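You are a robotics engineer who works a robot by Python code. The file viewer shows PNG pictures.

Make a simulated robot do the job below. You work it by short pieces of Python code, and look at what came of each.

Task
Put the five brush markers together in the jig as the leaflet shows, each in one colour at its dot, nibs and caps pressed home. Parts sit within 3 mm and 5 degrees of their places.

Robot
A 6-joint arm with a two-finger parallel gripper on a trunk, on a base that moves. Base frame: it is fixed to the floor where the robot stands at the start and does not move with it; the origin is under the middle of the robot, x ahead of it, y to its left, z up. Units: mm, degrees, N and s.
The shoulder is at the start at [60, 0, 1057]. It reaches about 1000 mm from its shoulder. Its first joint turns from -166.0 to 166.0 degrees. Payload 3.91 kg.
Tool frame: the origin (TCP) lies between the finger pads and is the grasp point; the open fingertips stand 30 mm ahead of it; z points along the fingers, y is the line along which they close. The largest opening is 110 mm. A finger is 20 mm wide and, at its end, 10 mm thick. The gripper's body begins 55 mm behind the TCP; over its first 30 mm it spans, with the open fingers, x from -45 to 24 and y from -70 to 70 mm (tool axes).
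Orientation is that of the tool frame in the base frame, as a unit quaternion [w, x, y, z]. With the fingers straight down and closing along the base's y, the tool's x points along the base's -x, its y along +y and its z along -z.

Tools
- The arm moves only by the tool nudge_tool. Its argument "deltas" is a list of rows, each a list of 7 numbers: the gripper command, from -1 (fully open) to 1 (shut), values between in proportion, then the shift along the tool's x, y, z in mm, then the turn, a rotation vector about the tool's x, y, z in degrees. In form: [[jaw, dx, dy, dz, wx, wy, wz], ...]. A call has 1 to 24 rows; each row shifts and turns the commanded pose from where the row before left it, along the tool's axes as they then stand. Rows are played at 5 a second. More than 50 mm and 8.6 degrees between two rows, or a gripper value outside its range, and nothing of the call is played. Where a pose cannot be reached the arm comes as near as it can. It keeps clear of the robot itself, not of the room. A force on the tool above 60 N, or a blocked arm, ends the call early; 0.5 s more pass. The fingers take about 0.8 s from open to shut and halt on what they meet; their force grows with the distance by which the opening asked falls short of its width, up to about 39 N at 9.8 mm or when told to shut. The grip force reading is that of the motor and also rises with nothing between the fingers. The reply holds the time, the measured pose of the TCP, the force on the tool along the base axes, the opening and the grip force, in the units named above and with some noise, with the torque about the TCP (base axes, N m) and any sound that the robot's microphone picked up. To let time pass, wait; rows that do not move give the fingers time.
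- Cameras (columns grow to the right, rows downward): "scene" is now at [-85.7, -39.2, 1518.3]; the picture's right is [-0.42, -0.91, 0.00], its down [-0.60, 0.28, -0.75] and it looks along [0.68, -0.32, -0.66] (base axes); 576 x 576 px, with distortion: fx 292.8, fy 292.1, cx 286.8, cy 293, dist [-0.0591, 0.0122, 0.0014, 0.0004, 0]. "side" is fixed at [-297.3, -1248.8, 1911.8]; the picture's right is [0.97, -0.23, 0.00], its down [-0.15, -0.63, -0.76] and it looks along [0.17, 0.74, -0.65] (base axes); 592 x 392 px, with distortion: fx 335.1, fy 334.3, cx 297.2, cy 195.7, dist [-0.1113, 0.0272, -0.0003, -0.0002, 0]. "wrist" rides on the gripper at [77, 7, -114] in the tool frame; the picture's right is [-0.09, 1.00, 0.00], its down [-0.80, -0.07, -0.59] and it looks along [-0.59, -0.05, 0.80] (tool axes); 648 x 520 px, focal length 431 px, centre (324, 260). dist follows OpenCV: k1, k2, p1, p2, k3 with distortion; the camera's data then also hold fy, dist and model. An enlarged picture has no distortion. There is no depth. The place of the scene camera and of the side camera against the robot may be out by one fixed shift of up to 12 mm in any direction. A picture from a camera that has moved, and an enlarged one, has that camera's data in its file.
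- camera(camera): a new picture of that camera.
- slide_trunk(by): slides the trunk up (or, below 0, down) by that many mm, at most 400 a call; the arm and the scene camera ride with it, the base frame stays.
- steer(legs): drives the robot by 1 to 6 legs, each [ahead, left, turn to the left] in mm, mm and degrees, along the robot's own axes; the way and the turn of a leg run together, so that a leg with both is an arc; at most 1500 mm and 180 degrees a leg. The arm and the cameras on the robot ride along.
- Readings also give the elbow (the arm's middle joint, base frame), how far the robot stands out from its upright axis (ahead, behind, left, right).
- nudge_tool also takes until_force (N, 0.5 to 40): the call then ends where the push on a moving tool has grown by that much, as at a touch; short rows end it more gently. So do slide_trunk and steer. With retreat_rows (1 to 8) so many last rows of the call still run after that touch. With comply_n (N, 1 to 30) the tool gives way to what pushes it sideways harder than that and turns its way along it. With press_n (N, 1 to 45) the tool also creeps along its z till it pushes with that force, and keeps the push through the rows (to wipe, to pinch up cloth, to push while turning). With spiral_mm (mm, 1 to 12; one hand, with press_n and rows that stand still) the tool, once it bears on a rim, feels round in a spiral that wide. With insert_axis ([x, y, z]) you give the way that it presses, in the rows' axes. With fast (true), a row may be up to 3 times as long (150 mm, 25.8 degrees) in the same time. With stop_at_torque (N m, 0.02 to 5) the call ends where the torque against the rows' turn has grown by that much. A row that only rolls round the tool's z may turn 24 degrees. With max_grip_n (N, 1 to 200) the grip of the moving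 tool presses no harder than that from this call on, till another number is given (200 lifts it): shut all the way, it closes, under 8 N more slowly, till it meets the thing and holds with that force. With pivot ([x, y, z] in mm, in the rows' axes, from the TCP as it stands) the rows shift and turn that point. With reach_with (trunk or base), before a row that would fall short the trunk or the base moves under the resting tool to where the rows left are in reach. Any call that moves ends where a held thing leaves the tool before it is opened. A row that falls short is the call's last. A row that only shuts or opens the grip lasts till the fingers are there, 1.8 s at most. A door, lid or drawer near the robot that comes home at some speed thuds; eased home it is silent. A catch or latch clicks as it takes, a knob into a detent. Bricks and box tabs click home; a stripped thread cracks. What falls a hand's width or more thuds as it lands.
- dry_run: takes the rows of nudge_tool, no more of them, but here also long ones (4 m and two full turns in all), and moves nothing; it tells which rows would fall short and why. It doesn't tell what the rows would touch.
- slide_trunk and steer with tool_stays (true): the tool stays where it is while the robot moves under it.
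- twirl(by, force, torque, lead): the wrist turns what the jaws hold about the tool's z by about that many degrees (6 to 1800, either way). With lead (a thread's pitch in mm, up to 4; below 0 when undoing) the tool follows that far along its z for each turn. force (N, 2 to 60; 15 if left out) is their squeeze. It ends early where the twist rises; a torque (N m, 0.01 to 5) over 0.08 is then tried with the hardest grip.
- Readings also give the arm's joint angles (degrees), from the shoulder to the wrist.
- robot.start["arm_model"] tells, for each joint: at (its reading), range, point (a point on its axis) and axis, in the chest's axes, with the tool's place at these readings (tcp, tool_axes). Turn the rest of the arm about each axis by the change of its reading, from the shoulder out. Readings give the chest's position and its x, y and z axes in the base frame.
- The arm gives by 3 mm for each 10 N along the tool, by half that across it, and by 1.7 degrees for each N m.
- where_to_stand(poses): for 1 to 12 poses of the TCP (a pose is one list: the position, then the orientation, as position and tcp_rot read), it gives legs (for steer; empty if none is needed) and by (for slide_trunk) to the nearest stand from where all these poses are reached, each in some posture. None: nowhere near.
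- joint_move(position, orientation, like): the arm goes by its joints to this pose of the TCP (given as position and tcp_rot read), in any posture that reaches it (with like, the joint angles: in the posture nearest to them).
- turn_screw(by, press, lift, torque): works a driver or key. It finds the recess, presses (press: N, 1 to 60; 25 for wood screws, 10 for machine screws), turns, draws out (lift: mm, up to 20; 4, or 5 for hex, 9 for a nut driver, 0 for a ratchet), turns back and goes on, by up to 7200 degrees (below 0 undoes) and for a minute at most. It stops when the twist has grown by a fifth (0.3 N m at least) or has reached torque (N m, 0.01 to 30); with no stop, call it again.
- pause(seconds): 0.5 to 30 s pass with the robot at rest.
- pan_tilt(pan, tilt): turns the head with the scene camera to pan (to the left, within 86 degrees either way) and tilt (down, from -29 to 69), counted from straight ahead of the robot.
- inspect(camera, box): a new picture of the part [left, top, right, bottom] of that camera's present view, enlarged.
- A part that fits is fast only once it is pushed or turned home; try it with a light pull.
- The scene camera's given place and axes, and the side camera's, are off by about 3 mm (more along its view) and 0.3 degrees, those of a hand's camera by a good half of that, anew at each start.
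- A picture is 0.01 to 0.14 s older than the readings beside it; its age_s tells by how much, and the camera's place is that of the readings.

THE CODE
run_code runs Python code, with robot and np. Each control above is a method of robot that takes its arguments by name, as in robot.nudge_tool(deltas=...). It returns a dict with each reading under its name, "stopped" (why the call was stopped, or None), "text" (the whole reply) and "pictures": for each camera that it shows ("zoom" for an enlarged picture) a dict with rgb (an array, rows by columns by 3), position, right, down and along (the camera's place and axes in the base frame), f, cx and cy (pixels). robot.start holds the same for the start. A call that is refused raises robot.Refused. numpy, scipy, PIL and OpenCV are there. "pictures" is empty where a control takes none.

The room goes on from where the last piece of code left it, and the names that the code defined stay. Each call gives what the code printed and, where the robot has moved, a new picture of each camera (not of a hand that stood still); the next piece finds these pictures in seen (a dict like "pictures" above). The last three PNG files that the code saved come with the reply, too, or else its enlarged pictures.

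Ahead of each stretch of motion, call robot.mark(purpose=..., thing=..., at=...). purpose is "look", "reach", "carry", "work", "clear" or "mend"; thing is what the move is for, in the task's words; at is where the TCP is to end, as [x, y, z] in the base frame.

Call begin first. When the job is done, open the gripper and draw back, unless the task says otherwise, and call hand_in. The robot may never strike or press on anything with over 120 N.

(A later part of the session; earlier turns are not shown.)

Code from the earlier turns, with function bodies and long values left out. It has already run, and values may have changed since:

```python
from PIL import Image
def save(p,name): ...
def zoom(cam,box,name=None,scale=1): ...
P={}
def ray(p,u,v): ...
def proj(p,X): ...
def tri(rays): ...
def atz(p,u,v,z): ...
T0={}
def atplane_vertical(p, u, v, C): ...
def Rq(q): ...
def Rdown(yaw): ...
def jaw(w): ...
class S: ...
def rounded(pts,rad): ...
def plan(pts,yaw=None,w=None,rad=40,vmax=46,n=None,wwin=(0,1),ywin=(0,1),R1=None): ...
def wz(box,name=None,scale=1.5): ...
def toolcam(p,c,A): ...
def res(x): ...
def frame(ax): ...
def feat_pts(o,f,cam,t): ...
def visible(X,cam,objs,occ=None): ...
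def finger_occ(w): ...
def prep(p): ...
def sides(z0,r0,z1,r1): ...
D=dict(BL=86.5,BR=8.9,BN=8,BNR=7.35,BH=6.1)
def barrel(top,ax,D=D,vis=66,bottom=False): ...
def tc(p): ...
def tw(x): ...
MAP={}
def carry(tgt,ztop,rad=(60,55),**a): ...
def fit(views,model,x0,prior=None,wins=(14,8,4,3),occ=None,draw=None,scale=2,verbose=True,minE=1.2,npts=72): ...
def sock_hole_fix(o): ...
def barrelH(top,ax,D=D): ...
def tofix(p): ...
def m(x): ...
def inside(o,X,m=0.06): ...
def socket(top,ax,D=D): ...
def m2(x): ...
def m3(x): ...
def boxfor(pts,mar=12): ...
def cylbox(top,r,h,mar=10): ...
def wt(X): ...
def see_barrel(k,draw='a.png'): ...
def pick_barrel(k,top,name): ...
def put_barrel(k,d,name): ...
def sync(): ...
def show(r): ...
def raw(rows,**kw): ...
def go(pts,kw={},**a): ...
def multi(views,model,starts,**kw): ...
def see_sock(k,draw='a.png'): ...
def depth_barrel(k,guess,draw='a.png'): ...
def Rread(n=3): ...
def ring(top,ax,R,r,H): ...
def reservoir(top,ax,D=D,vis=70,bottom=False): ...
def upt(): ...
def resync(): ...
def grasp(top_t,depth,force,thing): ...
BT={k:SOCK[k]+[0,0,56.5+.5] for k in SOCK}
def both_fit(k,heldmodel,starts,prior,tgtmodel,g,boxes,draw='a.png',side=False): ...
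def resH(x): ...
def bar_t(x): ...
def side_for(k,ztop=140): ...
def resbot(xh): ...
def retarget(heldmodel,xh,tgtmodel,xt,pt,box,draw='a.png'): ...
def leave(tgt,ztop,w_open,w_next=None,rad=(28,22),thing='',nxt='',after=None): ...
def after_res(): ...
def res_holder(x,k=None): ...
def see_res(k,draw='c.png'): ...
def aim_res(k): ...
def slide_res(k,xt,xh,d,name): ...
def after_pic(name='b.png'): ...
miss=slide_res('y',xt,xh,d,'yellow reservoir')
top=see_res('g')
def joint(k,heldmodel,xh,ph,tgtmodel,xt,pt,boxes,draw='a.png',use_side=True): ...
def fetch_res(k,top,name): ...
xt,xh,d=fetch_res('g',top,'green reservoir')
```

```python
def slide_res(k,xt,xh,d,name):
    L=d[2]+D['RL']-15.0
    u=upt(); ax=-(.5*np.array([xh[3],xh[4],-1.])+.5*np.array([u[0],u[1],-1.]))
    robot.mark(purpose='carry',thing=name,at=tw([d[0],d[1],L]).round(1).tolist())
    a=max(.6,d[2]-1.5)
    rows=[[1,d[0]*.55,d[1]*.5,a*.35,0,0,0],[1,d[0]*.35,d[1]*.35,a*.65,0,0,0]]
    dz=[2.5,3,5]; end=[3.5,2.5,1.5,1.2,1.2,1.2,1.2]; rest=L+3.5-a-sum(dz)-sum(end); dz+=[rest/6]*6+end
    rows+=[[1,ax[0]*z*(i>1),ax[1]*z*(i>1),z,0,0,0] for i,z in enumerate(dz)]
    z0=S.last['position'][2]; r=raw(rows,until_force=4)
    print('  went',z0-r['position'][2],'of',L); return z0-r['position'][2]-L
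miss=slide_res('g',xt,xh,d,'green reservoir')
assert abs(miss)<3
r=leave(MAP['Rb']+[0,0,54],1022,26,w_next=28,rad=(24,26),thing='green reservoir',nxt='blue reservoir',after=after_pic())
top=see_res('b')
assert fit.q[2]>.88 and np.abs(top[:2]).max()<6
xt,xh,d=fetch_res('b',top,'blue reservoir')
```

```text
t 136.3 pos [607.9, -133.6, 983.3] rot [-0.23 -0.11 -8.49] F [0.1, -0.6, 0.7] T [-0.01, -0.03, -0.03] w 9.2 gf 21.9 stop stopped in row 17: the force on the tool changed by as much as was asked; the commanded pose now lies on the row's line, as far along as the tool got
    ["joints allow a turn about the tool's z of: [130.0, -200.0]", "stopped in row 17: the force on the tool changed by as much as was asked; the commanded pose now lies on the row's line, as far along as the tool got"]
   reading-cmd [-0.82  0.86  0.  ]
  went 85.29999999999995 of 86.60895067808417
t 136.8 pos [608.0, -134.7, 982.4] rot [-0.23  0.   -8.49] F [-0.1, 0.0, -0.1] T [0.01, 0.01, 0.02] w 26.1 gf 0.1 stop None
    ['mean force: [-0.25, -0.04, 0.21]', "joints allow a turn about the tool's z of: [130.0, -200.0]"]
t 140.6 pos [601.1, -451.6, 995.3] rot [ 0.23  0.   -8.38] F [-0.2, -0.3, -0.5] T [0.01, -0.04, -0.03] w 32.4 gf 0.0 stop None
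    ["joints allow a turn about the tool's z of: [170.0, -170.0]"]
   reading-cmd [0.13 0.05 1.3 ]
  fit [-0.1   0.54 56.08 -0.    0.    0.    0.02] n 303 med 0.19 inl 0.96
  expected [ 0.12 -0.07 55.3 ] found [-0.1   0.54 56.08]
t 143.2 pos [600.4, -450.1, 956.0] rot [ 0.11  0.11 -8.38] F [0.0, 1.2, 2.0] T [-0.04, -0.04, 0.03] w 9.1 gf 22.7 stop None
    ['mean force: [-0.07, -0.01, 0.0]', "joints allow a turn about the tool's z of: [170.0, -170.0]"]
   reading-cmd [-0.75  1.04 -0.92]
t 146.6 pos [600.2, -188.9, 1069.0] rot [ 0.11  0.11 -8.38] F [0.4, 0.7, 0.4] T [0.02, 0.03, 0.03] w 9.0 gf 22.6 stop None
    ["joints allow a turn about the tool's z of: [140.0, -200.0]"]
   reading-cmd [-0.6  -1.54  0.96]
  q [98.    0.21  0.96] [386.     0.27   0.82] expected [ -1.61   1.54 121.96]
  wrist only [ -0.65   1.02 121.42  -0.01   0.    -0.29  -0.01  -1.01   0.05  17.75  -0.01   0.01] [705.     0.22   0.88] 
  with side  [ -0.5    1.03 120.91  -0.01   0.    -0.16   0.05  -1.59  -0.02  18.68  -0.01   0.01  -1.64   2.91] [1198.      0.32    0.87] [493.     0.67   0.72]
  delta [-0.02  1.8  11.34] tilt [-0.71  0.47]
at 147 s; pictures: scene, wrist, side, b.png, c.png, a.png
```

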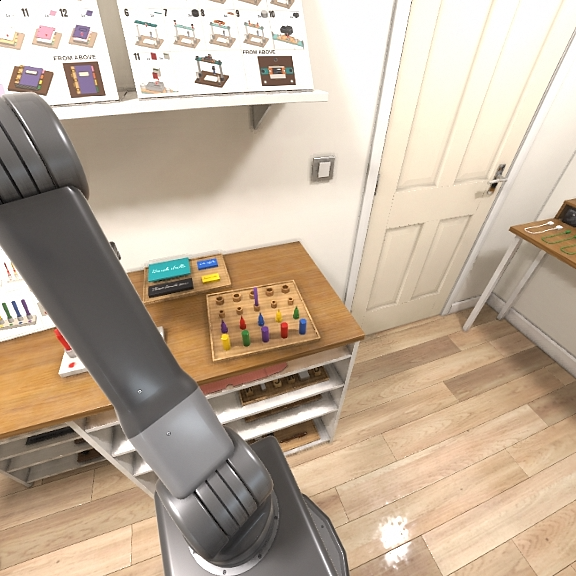

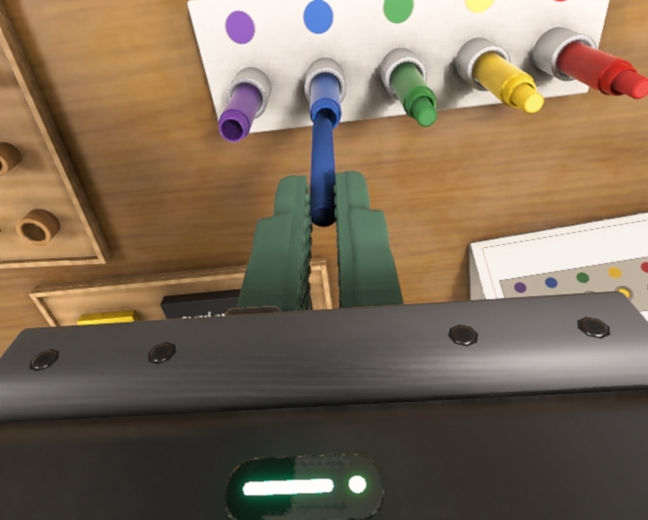

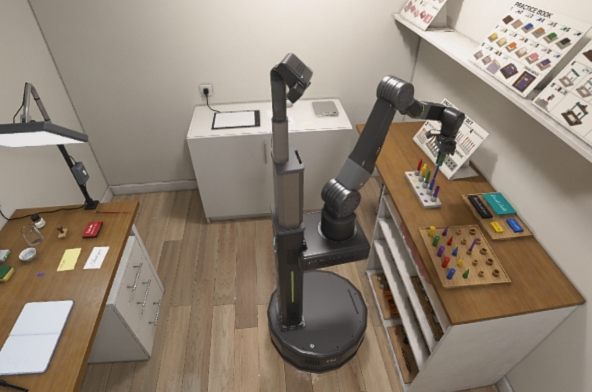

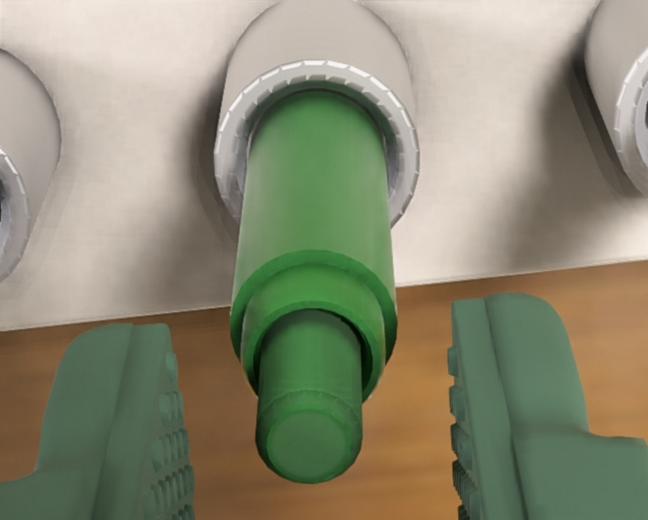

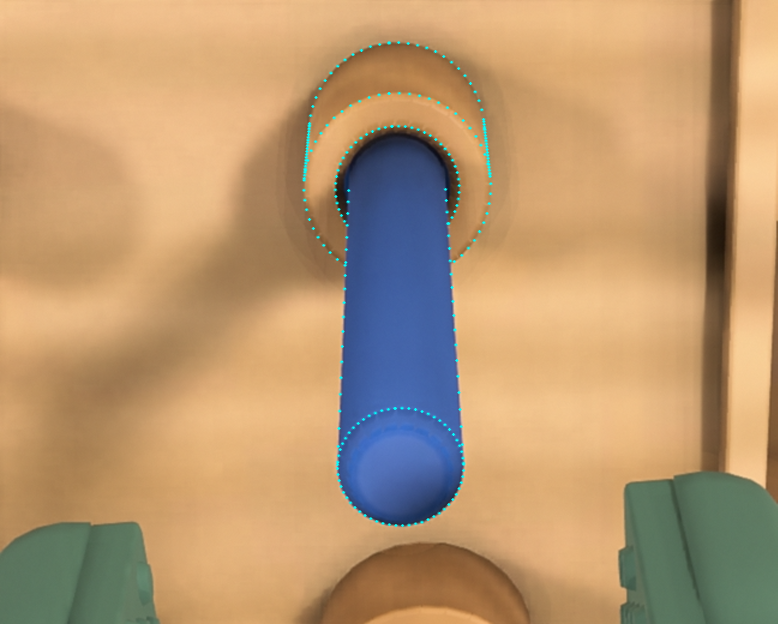

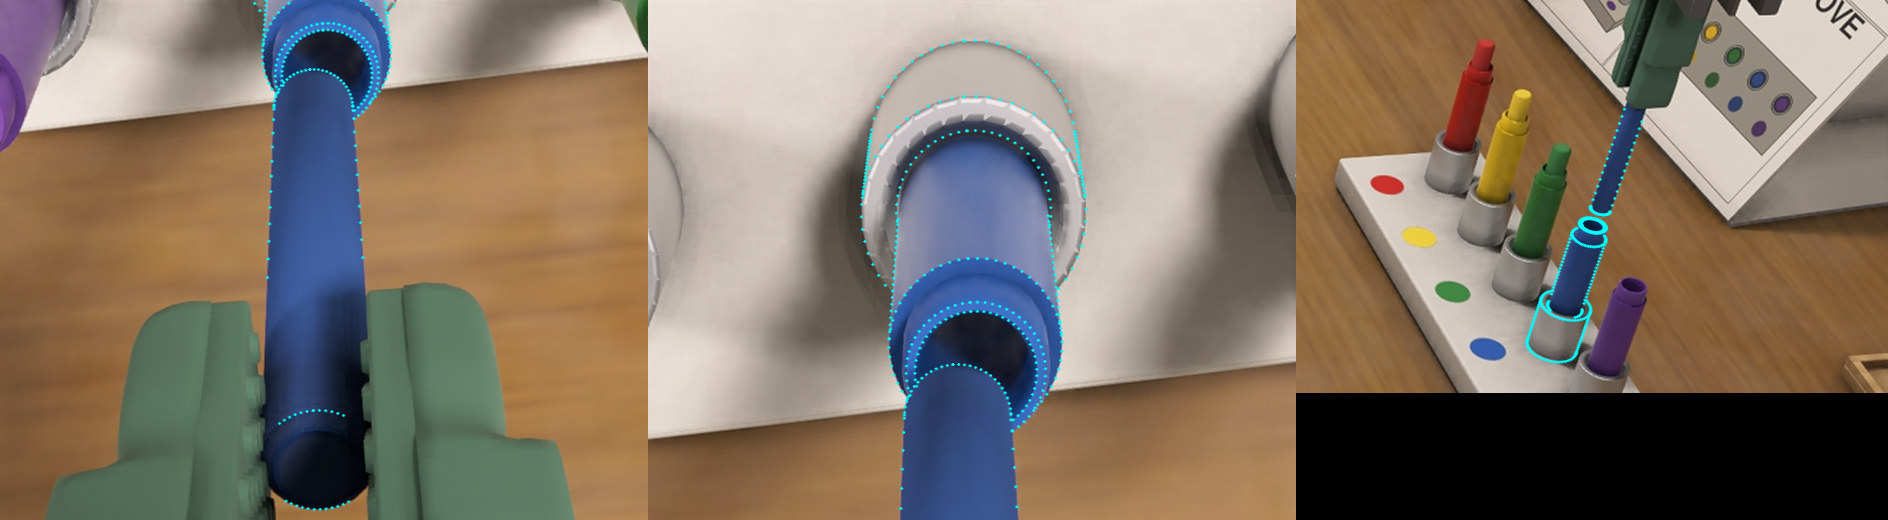

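```python
miss=slide_res('b',xt,xh,d,'blue reservoir')
assert abs(miss)<3
r=leave(MAP['Rp']+[0,0,54],1022,28,rad=(24,26),thing='blue reservoir',nxt='purple reservoir',after=after_pic())
top=see_res('p')
assert fit.q[2]>.88 and np.abs(top[:2]).max()<6
P['nibs_scene']=zoom('scene',[236,300,306,345])
xt,xh,d=fetch_res('p',top,'purple reservoir')
```

```text
t 152.1 pos [600.7, -186.7, 981.2] rot [ 0.11  0.11 -8.38] F [0.3, -0.5, 1.3] T [0.01, -0.02, -0.01] w 9.0 gf 22.8 stop stopped in row 18: the force on the tool changed by as much as was asked; the commanded pose now lies on the row's line, as far along as the tool got
    ["joints allow a turn about the tool's z of: [140.0, -200.0]", "stopped in row 18: the force on the tool changed by as much as was asked; the commanded pose now lies on the row's line, as far along as the tool got"]
   reading-cmd [ 0.09 -0.53  0.  ]
  went 87.79999999999995 of 87.2396645931652
t 152.9 pos [600.9, -186.9, 980.7] rot [ 0.11  0.11 -8.38] F [0.1, -0.6, -0.5] T [-0.01, 0.0, 0.0] w 27.9 gf 0.0 stop None
    ['mean force: [0.26, -0.12, 0.35]', "joints allow a turn about the tool's z of: [140.0, -200.0]"]
t 156.3 pos [581.1, -559.4, 992.8] rot [ 0.23  0.11 -8.38] F [-0.3, -0.2, 0.4] T [-0.02, -0.01, -0.01] w 27.9 gf 0.1 stop None
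    ["joints allow a turn about the tool's z of: [180.0, -160.0]"]
   reading-cmd [ 0.17  2.87 -1.2 ]
  fit [-0.15 -0.94 53.99 -0.    0.    0.01 -0.  ] n 302 med 0.18 inl 0.96
  expected [-0.25 -2.86 52.8 ] found [-0.15 -0.94 53.99]
t 159.0 pos [580.9, -562.3, 957.7] rot [ 0.23  0.   -8.72] F [0.0, -0.1, 2.1] T [0.04, 0.06, 0.04] w 9.4 gf 19.4 stop None
    ['mean force: [0.08, -0.07, 0.1]', "joints allow a turn about the tool's z of: [180.0, -160.0]"]
   reading-cmd [-0.04  0.92 -1.31]
t 162.7 pos [597.2, -239.4, 1068.9] rot [ 0.11  0.   -8.72] F [0.5, -0.6, -0.5] T [-0.01, 0.01, 0.0] w 9.3 gf 19.7 stop None
    ["joints allow a turn about the tool's z of: [140.0, -190.0]"]
   reading-cmd [2.48 0.   0.86]
  q [100.     0.19   0.96] [389.     0.27   0.82] expected [  1.44  -0.46 121.86]
  wrist only [  0.63  -0.55 121.34  -0.01   0.    -0.51  -0.02  -0.13  -0.01  17.96   0.    -0.  ] [694.     0.21   0.87] 
  with side  [  0.72  -0.55 121.02  -0.01   0.    -0.47   0.01  -0.71  -0.09  18.89  -0.    -0.    -0.01   2.84] [1210.      0.34    0.84] [440.     0.44   0.75]
  delta [ 1.17 -0.59 11.23] tilt [-0.17 -0.09]
at 163 s; pictures: scene, wrist, side, b.png, c.png, a.png
```

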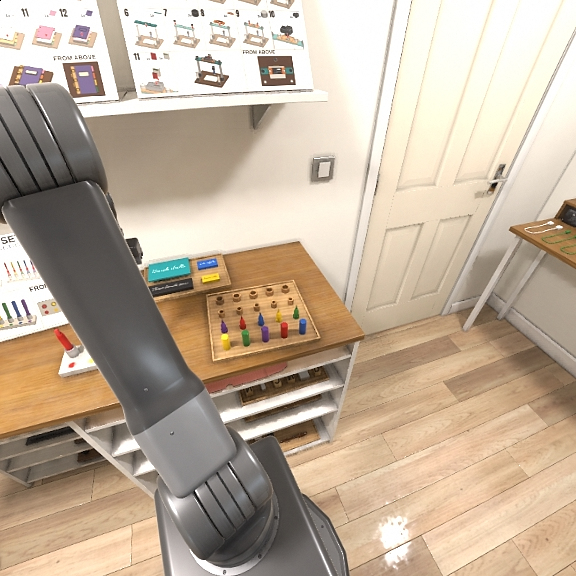

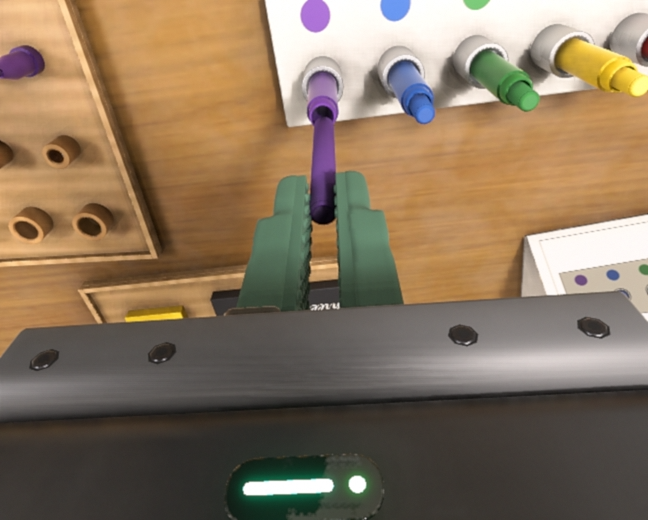

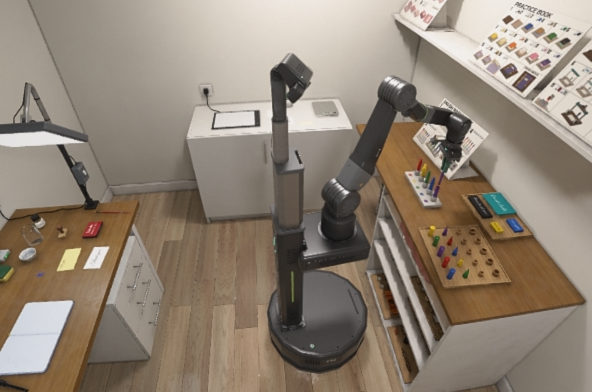

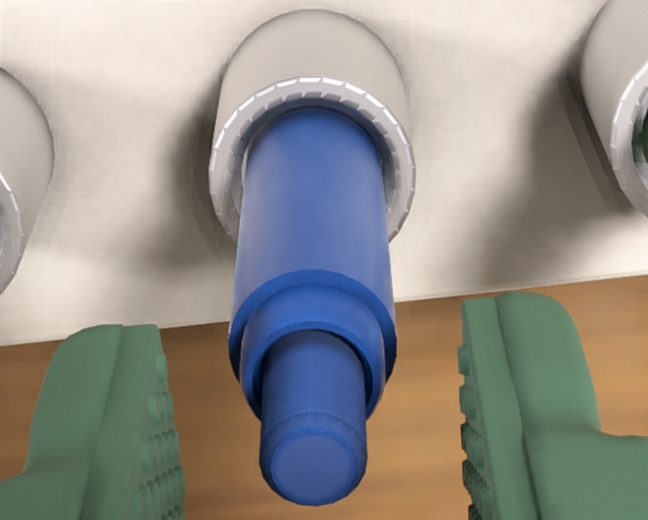

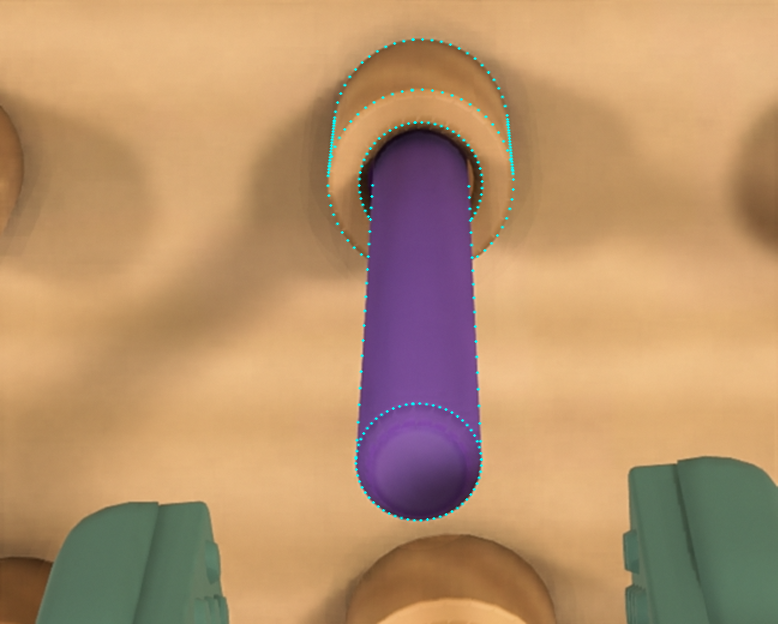

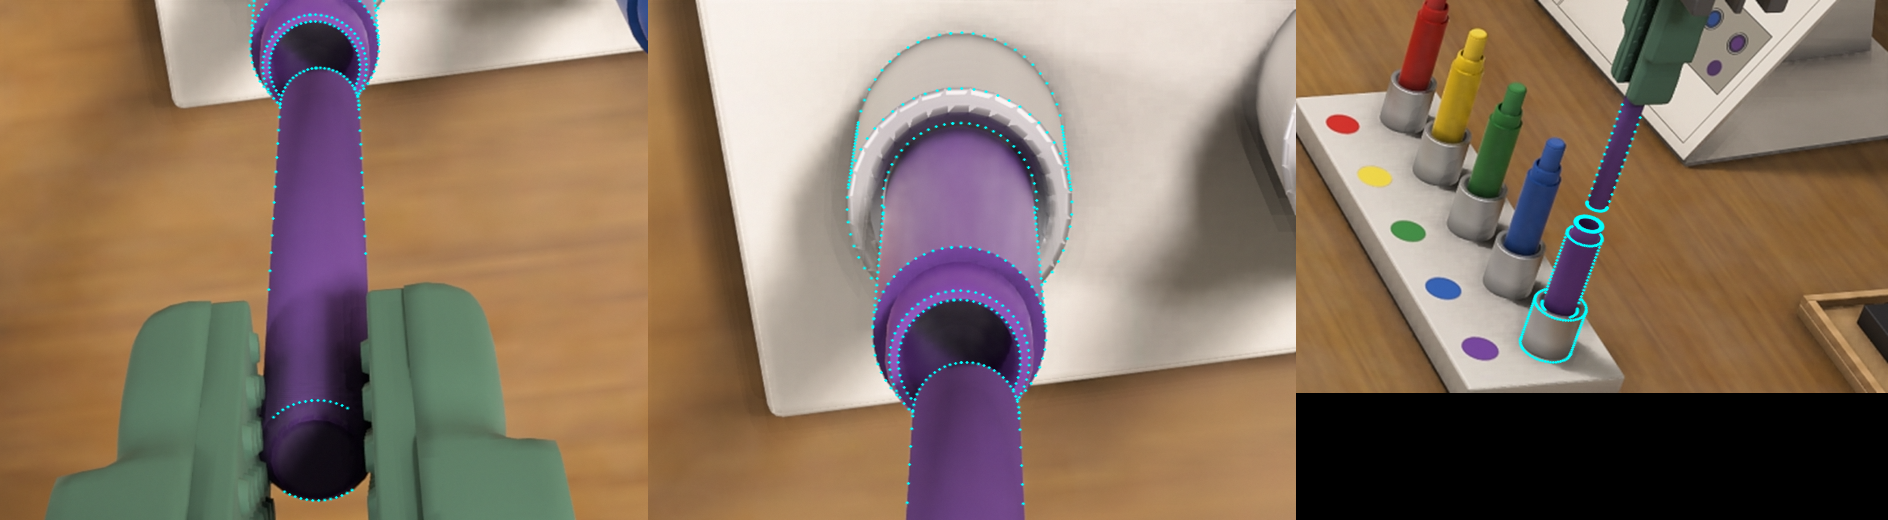

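```python
miss=slide_res('p',xt,xh,d,'purple reservoir')
assert abs(miss)<3
print(MAP['Nr'])
r=leave(MAP['Nr']+[0,0,43],1020,34,rad=(22,70),thing='purple reservoir',nxt='red nib',after=after_pic())
g=wt(MAP['Nr']); print(g)
P['n_r']=wz(cylbox(g,10,53),'a.png',1.5)
p=zoom('scene',[45,295,165,382],'c.png',2)
```

```text
t 167.9 pos [594.2, -240.5, 981.7] rot [ 0.34  0.11 -8.83] F [0.0, 1.3, 0.0] T [0.03, -0.04, 0.01] w 9.3 gf 19.4 stop stopped in row 17: the force on the tool changed by as much as was asked; the commanded pose now lies on the row's line, as far along as the tool got
    ["joints allow a turn about the tool's z of: [140.0, -190.0]", "stopped in row 17: the force on the tool changed by as much as was asked; the commanded pose now lies on the row's line, as far along as the tool got"]
   reading-cmd [ 0.7  -0.75  0.  ]
  went 87.20000000000005 of 87.13123062387108
[ 526.47 -495.88  900.47]
t 168.6 pos [594.5, -240.3, 981.7] rot [ 0.23  0.   -8.72] F [0.7, -0.7, -0.9] T [0.0, 0.0, 0.01] w 34.2 gf 0.0 stop None
    ['mean force: [-0.01, -0.1, 0.47]', "joints allow a turn about the tool's z of: [140.0, -190.0]"]
t 171.7 pos [527.3, -495.4, 943.3] rot [ 0.   -0.11 -8.83] F [0.2, 0.5, 0.0] T [0.0, 0.0, 0.02] w 34.2 gf 0.1 stop None
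    ["joints allow a turn about the tool's z of: [170.0, -160.0]"]
   reading-cmd [ 0.83  0.48 -0.17]
[ 0.76 -0.59 42.83]
at 172 s; pictures: scene, wrist, side, b.png, a.png, c.png
```

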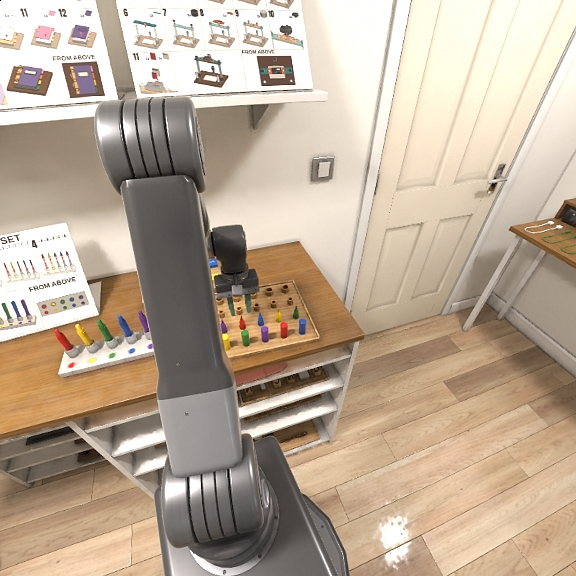

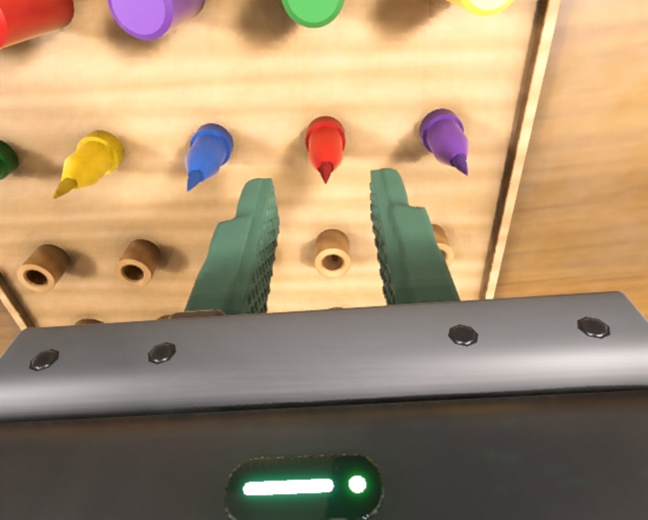

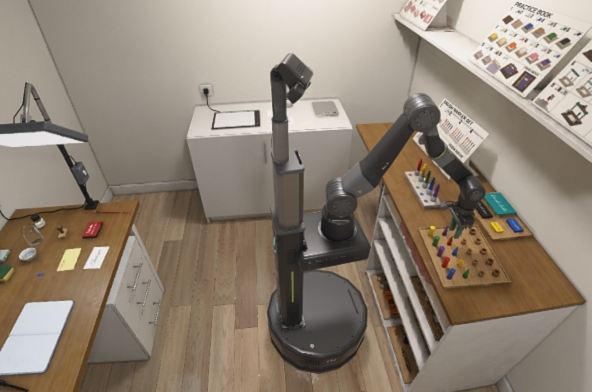

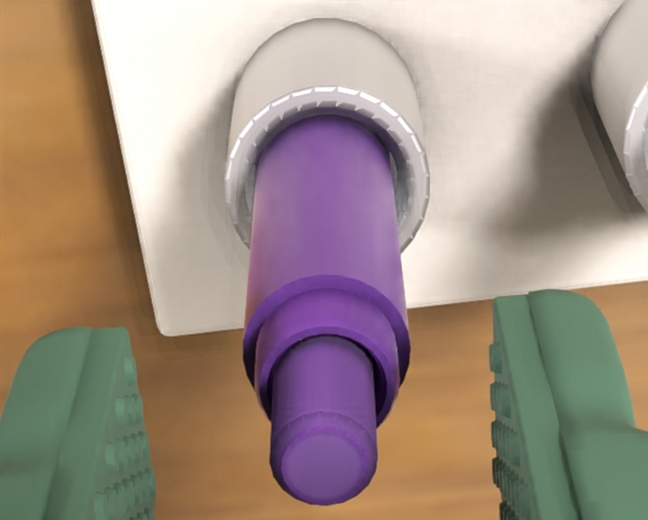

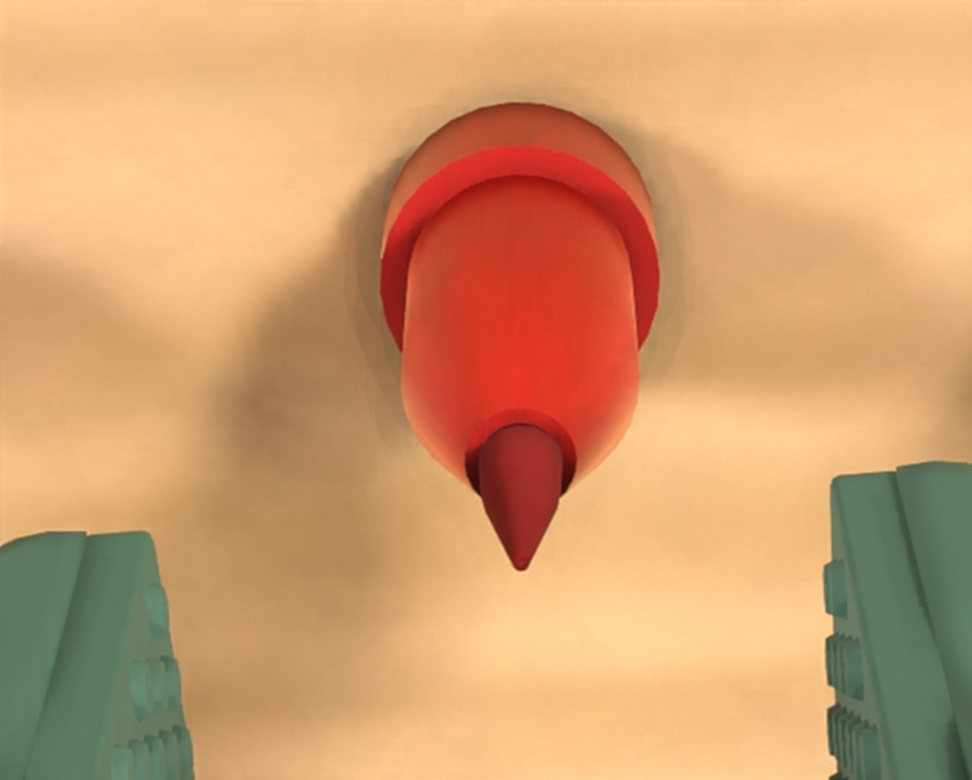

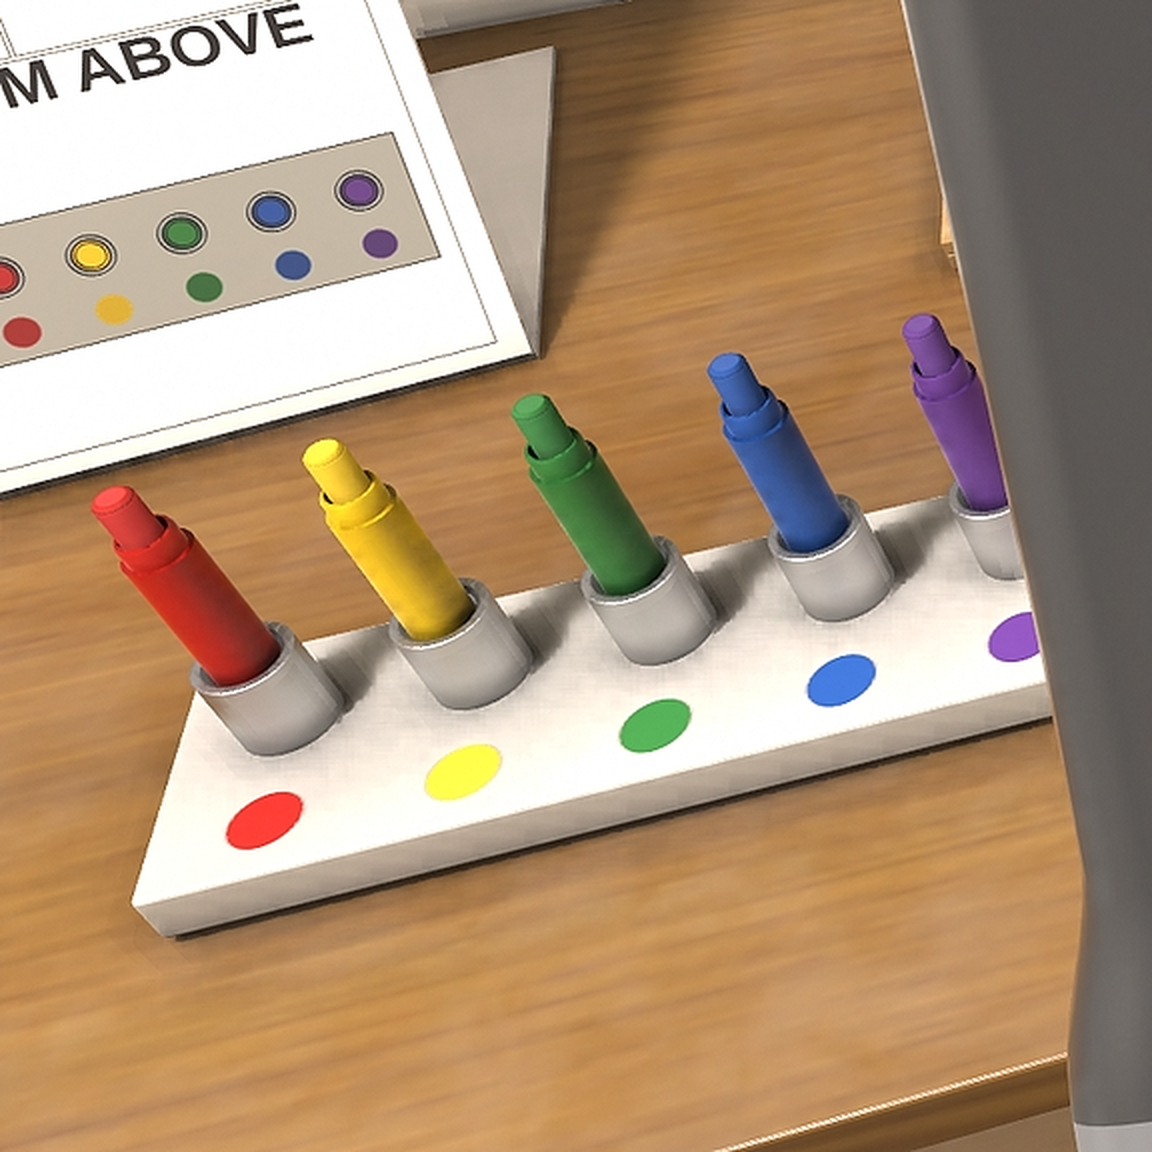

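```python
D.update(NS=9.8,NH=9.,NR=7.85,NZ=26.,NC=39.,NCR=3.3,NT=2.5,NL=53.)
def nib(base,ax,D=D):
    ax=np.array(ax,float);ax/=np.linalg.norm(ax)
    prof=[(0,D['NS']),(D['NH'],D['NS']),(D['NH']+.01,D['NR']),(D['NZ'],D['NR']),(D['NC'],D['NCR']),(D['NC']+.01,D['NT']),(D['NC']+5,D['NT']*.85),(D['NL'],.4)]
    ft=[('c',0,D['NS']),('c',D['NH'],D['NS']),('c',D['NH']+.02,D['NR']),('c',D['NC'],D['NCR'])]+sides(0,D['NS'],D['NH'],D['NS'])+sides(D['NH'],D['NR'],D['NZ'],D['NR'])+sides(D['NZ'],D['NR'],D['NC'],D['NCR'])+sides(D['NC']+7,D['NT']*.7,D['NL'],.4)
    return dict(c=np.array(base,float),ax=ax,prof=prof,feats=ft)
u=upt(); ut=Rq(S.last['tcp_rot']).inv().apply(56.05*np.array([np.sin(np.radians(10.15)),np.cos(np.radians(10.15)),0])); print(ut)
b0=g+[0,0,53]
vs=[tc(wz(cylbox(g+j*ut,10,53))) for j in (-2,-1,0,1)]
oc=finger_occ(34)
keys=['NS','NH','NR','NZ','NC','NCR','NL']
def mdl(x):
    d=dict(D,**dict(zip(keys,x[5:]))); v=ut+[x[3],0,x[4]]
    return [nib(x[:3]+j*v,u,d) for j in (-2,-1,0,1)]
x=fit(vs,mdl,[*b0,0,0]+[D[k] for k in keys],prior=[3,3,3,.3,.2]+[1]*7,wins=(14,10,6,4,3),occ=oc)
x=fit(vs[:3],mdl,x,prior=[3,3,3,.3,.2]+[1]*7,wins=(4,3),occ=oc,draw='a.png',scale=1)
D.update(dict(zip(keys,x[5:]))); print(D); nb=x[:3].copy(); print(np.array(S.last['position'])+Rq(S.last['tcp_rot']).apply(nb))
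```

```text
[-1.29 56.04  0.01]
  fit [-0.31  0.82 95.57  0.06 -0.1   9.74  8.92  9.74 20.44 39.21  3.09 52.36] n 883 med 0.26 inl 0.84
  fit [-0.3   0.82 95.44  0.06 -0.15  9.75  8.91  9.75 20.28 39.24  3.09 52.25] n 659 med 0.24 inl 0.85
{'BL': 85.8, 'BR': 8.97, 'BN': 8.0, 'BNR': 7.04, 'BH': 6.15, 'SR': np.float64(13.5313096422774), 'SH': np.float64(30.96688898422607), 'SI': np.float64(9.352059651804723), 'SC': np.float64(1.9582023206331052), 'RL': 90.9, 'RR': 5.15, 'RC': 1.3, 'HR': 9.95, 'Hr': 6.6, 'HH': 19.6, 'HT': 71.2, 'NS': np.float64(9.750332064713314), 'NH': np.float64(8.913042631477111), 'NR': np.float64(9.752521473605704), 'NZ': np.float64(20.28275735534493), 'NC': np.float64(39.241733149963416), 'NCR': np.float64(3.0948874139636775), 'NT': 2.5, 'NL': np.float64(52.24601863000493)}
[ 527.91 -494.65  847.86]
at 172 s; pictures: a.png
```

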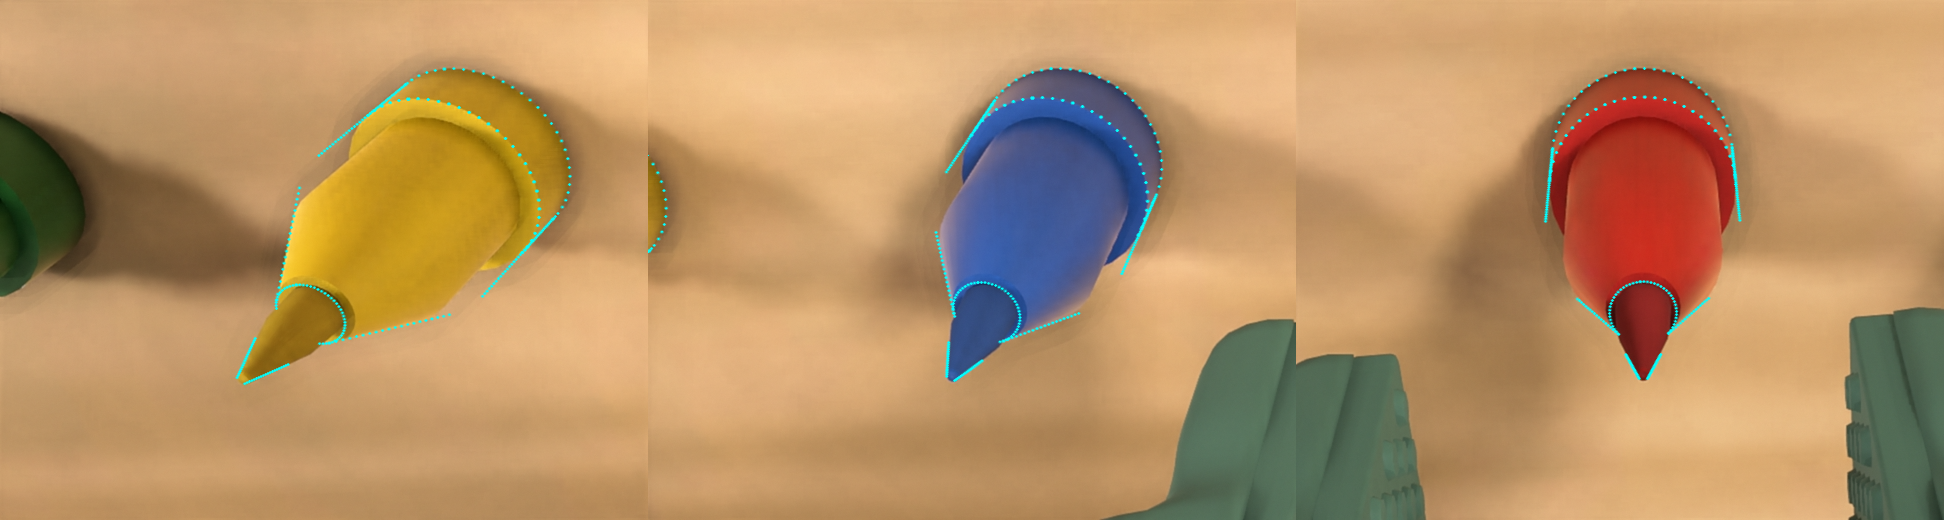

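```python
x=fit(vs,mdl,[-.3,.82,95.45,.06,-.1,9.75,8.9,7.85,26,38,3.4,52.6],prior=[3,3,3,.3,.2]+[1]*7,wins=(4,3,3),occ=oc)
x=fit(vs[:3],mdl,x,prior=[3,3,3,.3,.2]+[1]*7,wins=(3,),occ=oc,draw='a.png',scale=1)
D.update(dict(zip(keys,x[5:]))); nb=x[:3].copy()
```

```text
fit [-0.31  0.82 95.52  0.06 -0.1   9.76  8.95  7.8  25.91 38.05  3.48 52.69] n 999 med 0.22 inl 0.93
  fit [-0.3   0.82 95.44  0.06 -0.14  9.76  8.94  7.79 25.94 38.06  3.48 52.71] n 752 med 0.2 inl 0.94
at 172 s; pictures: a.png
```

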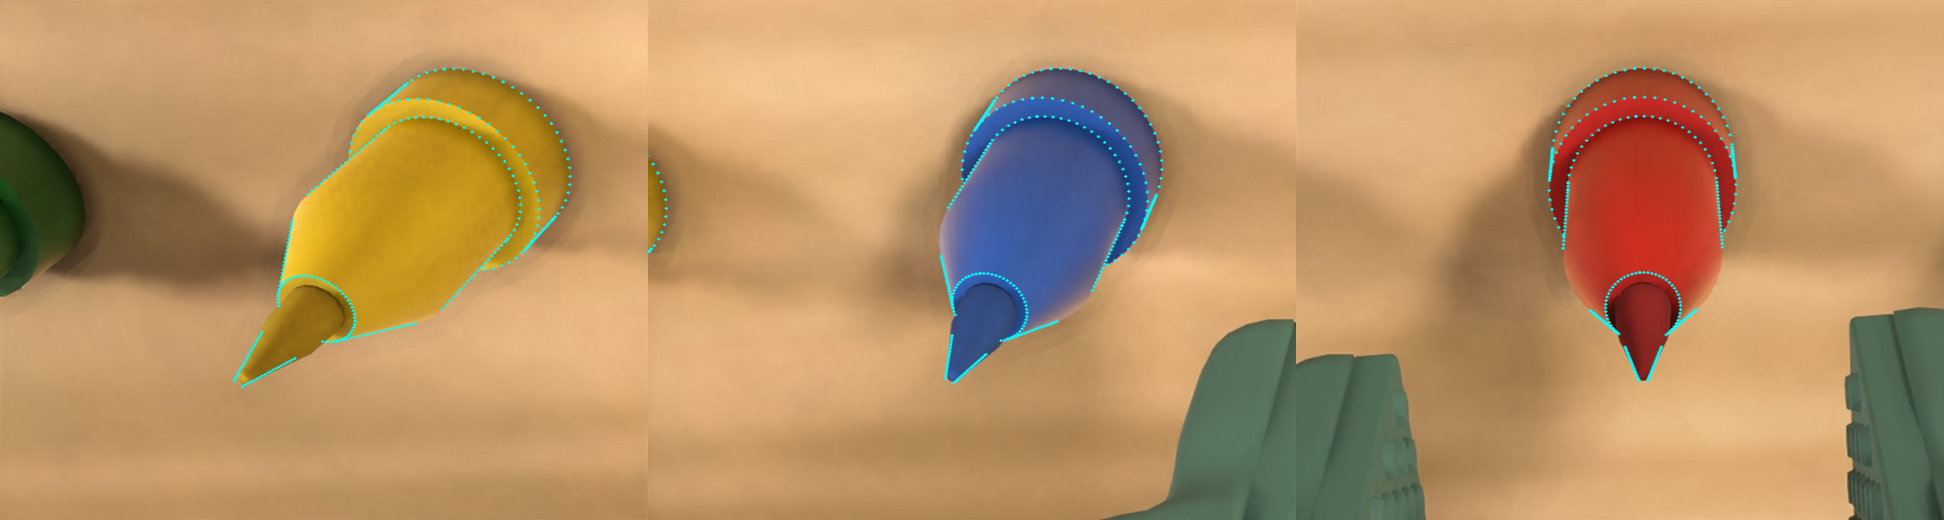

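```python
def fetch_nib(k,nb,name):
    r=grasp(nb-[0,0,52.7],41.2,35,name); assert 12<r['gripper_width']<16.5 and not r['stopped']
    S.pos=.5*S.pos+.5*np.array(r['position'])
    tgt=BT[k]+[-.5,0,15+41.5+9]
    robot.mark(purpose='carry',thing=name,at=tgt.round(1).tolist())
    return carry(tgt,1040,rad=(100,26))
for k in T0:
    if k[0]=='N': MAP[k]=MAP[k]+[.8,.8,0]
r=fetch_nib('r',nb,'red nib')
P['nh1']=wz([255,140,395,300],'a.png',1.5)
P['nh2']=wz([255,90,395,200],'b.png',1.5)
ps=side_for('r'); Image.fromarray(ps['rgb']).resize((1184,786),Image.LANCZOS).save('c.png')
```

```text
t 174.1 pos [527.6, -494.6, 889.5] rot [ 0.    0.   -8.83] F [0.2, -0.4, 0.1] T [-0.01, -0.02, -0.04] w 14.6 gf 27.3 stop None
    ['mean force: [-0.03, -0.2, -0.26]', "joints allow a turn about the tool's z of: [170.0, -160.0]"]
   reading-cmd [ 0.72  0.51 -0.03]
t 178.3 pos [618.8, -32.3, 1012.4] rot [ 0.    0.   -8.83] F [-0.2, 0.3, 0.8] T [-0.02, 0.0, 0.01] w 14.6 gf 28.2 stop None
    ["joints allow a turn about the tool's z of: [130.0, -210.0]"]
   reading-cmd [-0.73 -1.08 -0.14]
at 178 s; pictures: scene, wrist, side, a.png, b.png, c.png
```

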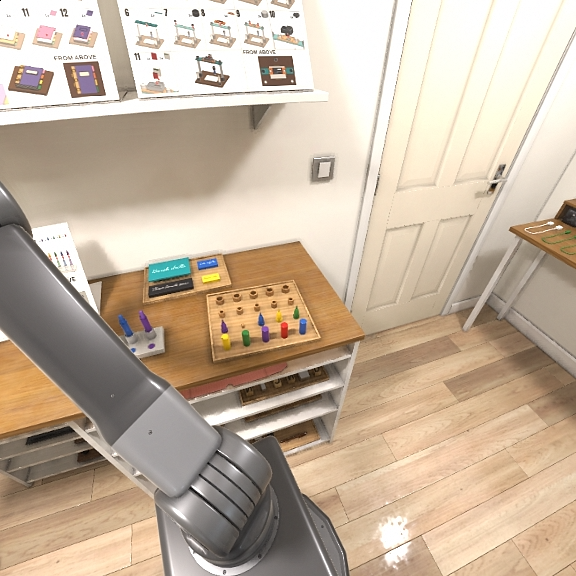

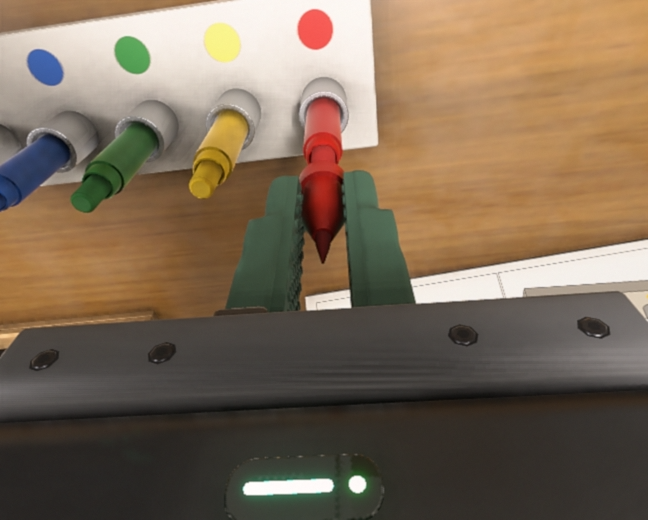

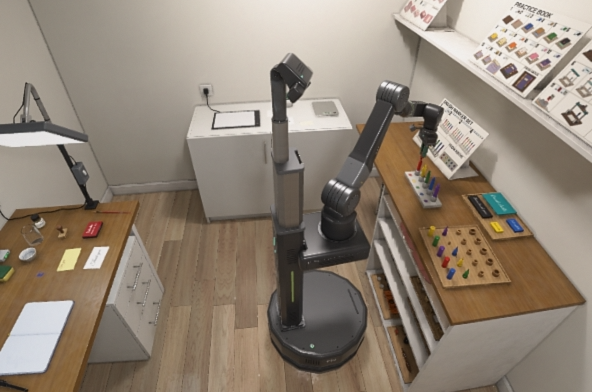

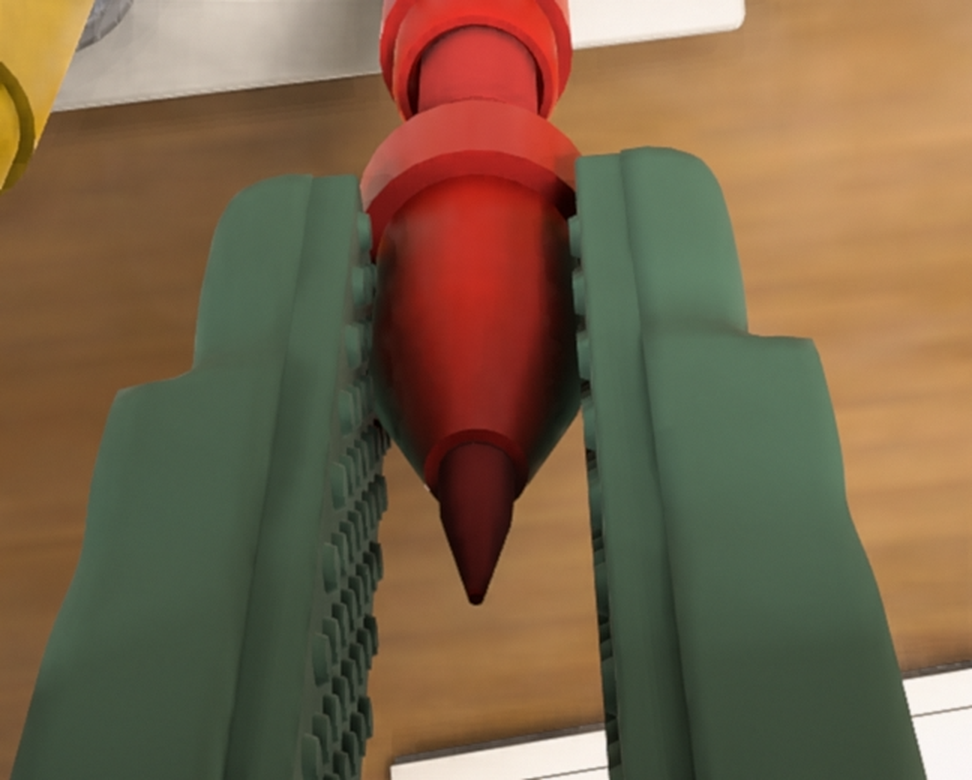

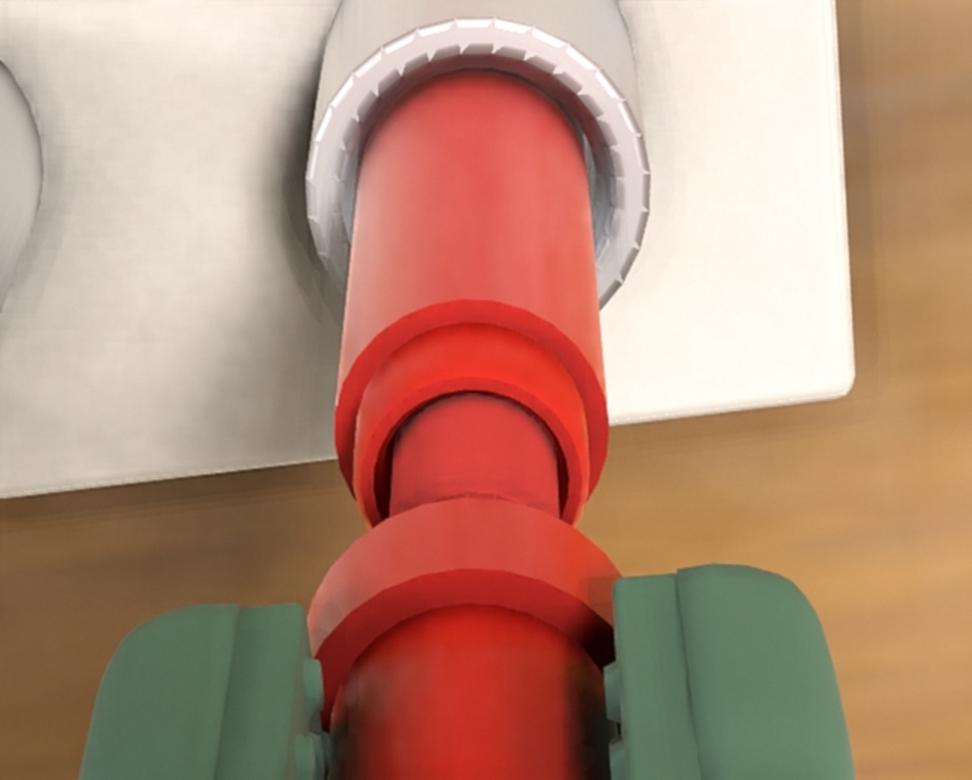

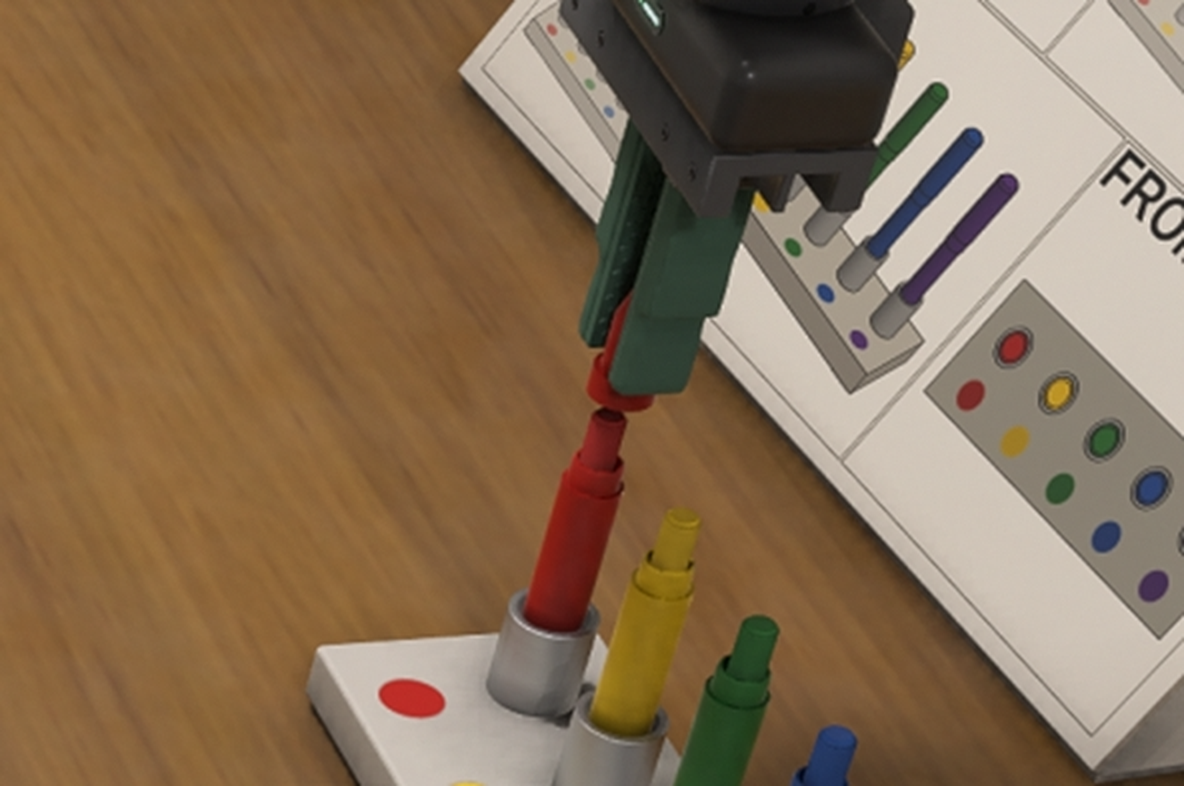

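```python
def nibH(x): return nib(x[:3],[x[3],x[4],-1])
def bar_res(x):
    o=bar_t(x); a=o[0]['ax']
    return o+[dict(reservoir(x[:3]+a*15,a),feats=[])]
NB1=[255,140,395,290]; NB2=[255,72,395,184]
def aim_nib(k,draw='a.png'):
    oc=finger_occ(S.last['gripper_width'])
    v1=tc(wz(NB1)); v2=tc(wz(NB2)); g=wt(BT[k]); u=upt(); g=g-np.array([u[0],u[1],0])*g[2]
    ph=[1,.5,1,.01,.01]
    xh=multi([v1],lambda x:[nibH(x)],[[dx,0,41.5+dz,0,0] for dx in (-2,-1,0,1,2) for dz in (-1,1)],prior=ph,wins=(7,5,3),occ=oc); qh=fit.q
    hm=dict(nibH(xh),feats=[]); pt=[2,2,1,.01,.01,.2,.2]
    xt=multi([v2],lambda x:bar_res(x)+[hm],[np.r_[g+[dx,dy,0],0,0,0,0] for dx in (-2,-1,0,1,2) for dy in (-1.5,0,1.5)],prior=pt,wins=(10,6,4,3),occ=oc); qt=fit.q
    print('  q',np.round(qh,2),np.round(qt,2),'expected',g)
    xt,xh=joint(k,nibH,xh,ph,bar_res,xt,pt,[NB1,NB2],draw=draw)
    d=xt[:3]-xh[:3]; print('  delta',d,'nib tilt',np.degrees(xh[3:5]),'barrel tilt',np.degrees(xt[3:5]+u[:2])); return xt,xh,d
xt,xh,d=aim_nib('r')
p=zoom('scene',[225,305,265,345],'b.png',1.5)
```

```text
q [141.     0.2    0.91] [355.     0.34   0.85] expected [-1.06  1.25 65.36]
  wrist only [ 0.81 -0.22 64.69 -0.    0.   -0.63  0.37  0.04 -0.06 41.7  -0.    0.  ] [678.     0.27   0.89] 
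  with side  [ 0.8  -0.22 64.7  -0.    0.   -0.58  0.39  0.06 -0.06 41.64 -0.    0.   -2.61  3.12] [1114.      0.31    0.87] [438.     0.44   0.85]
  delta [ 0.74 -0.16 23.06] nib tilt [-0.24  0.03] barrel tilt [-0.12  0.09]
at 178 s; pictures: a.png, b.png
```

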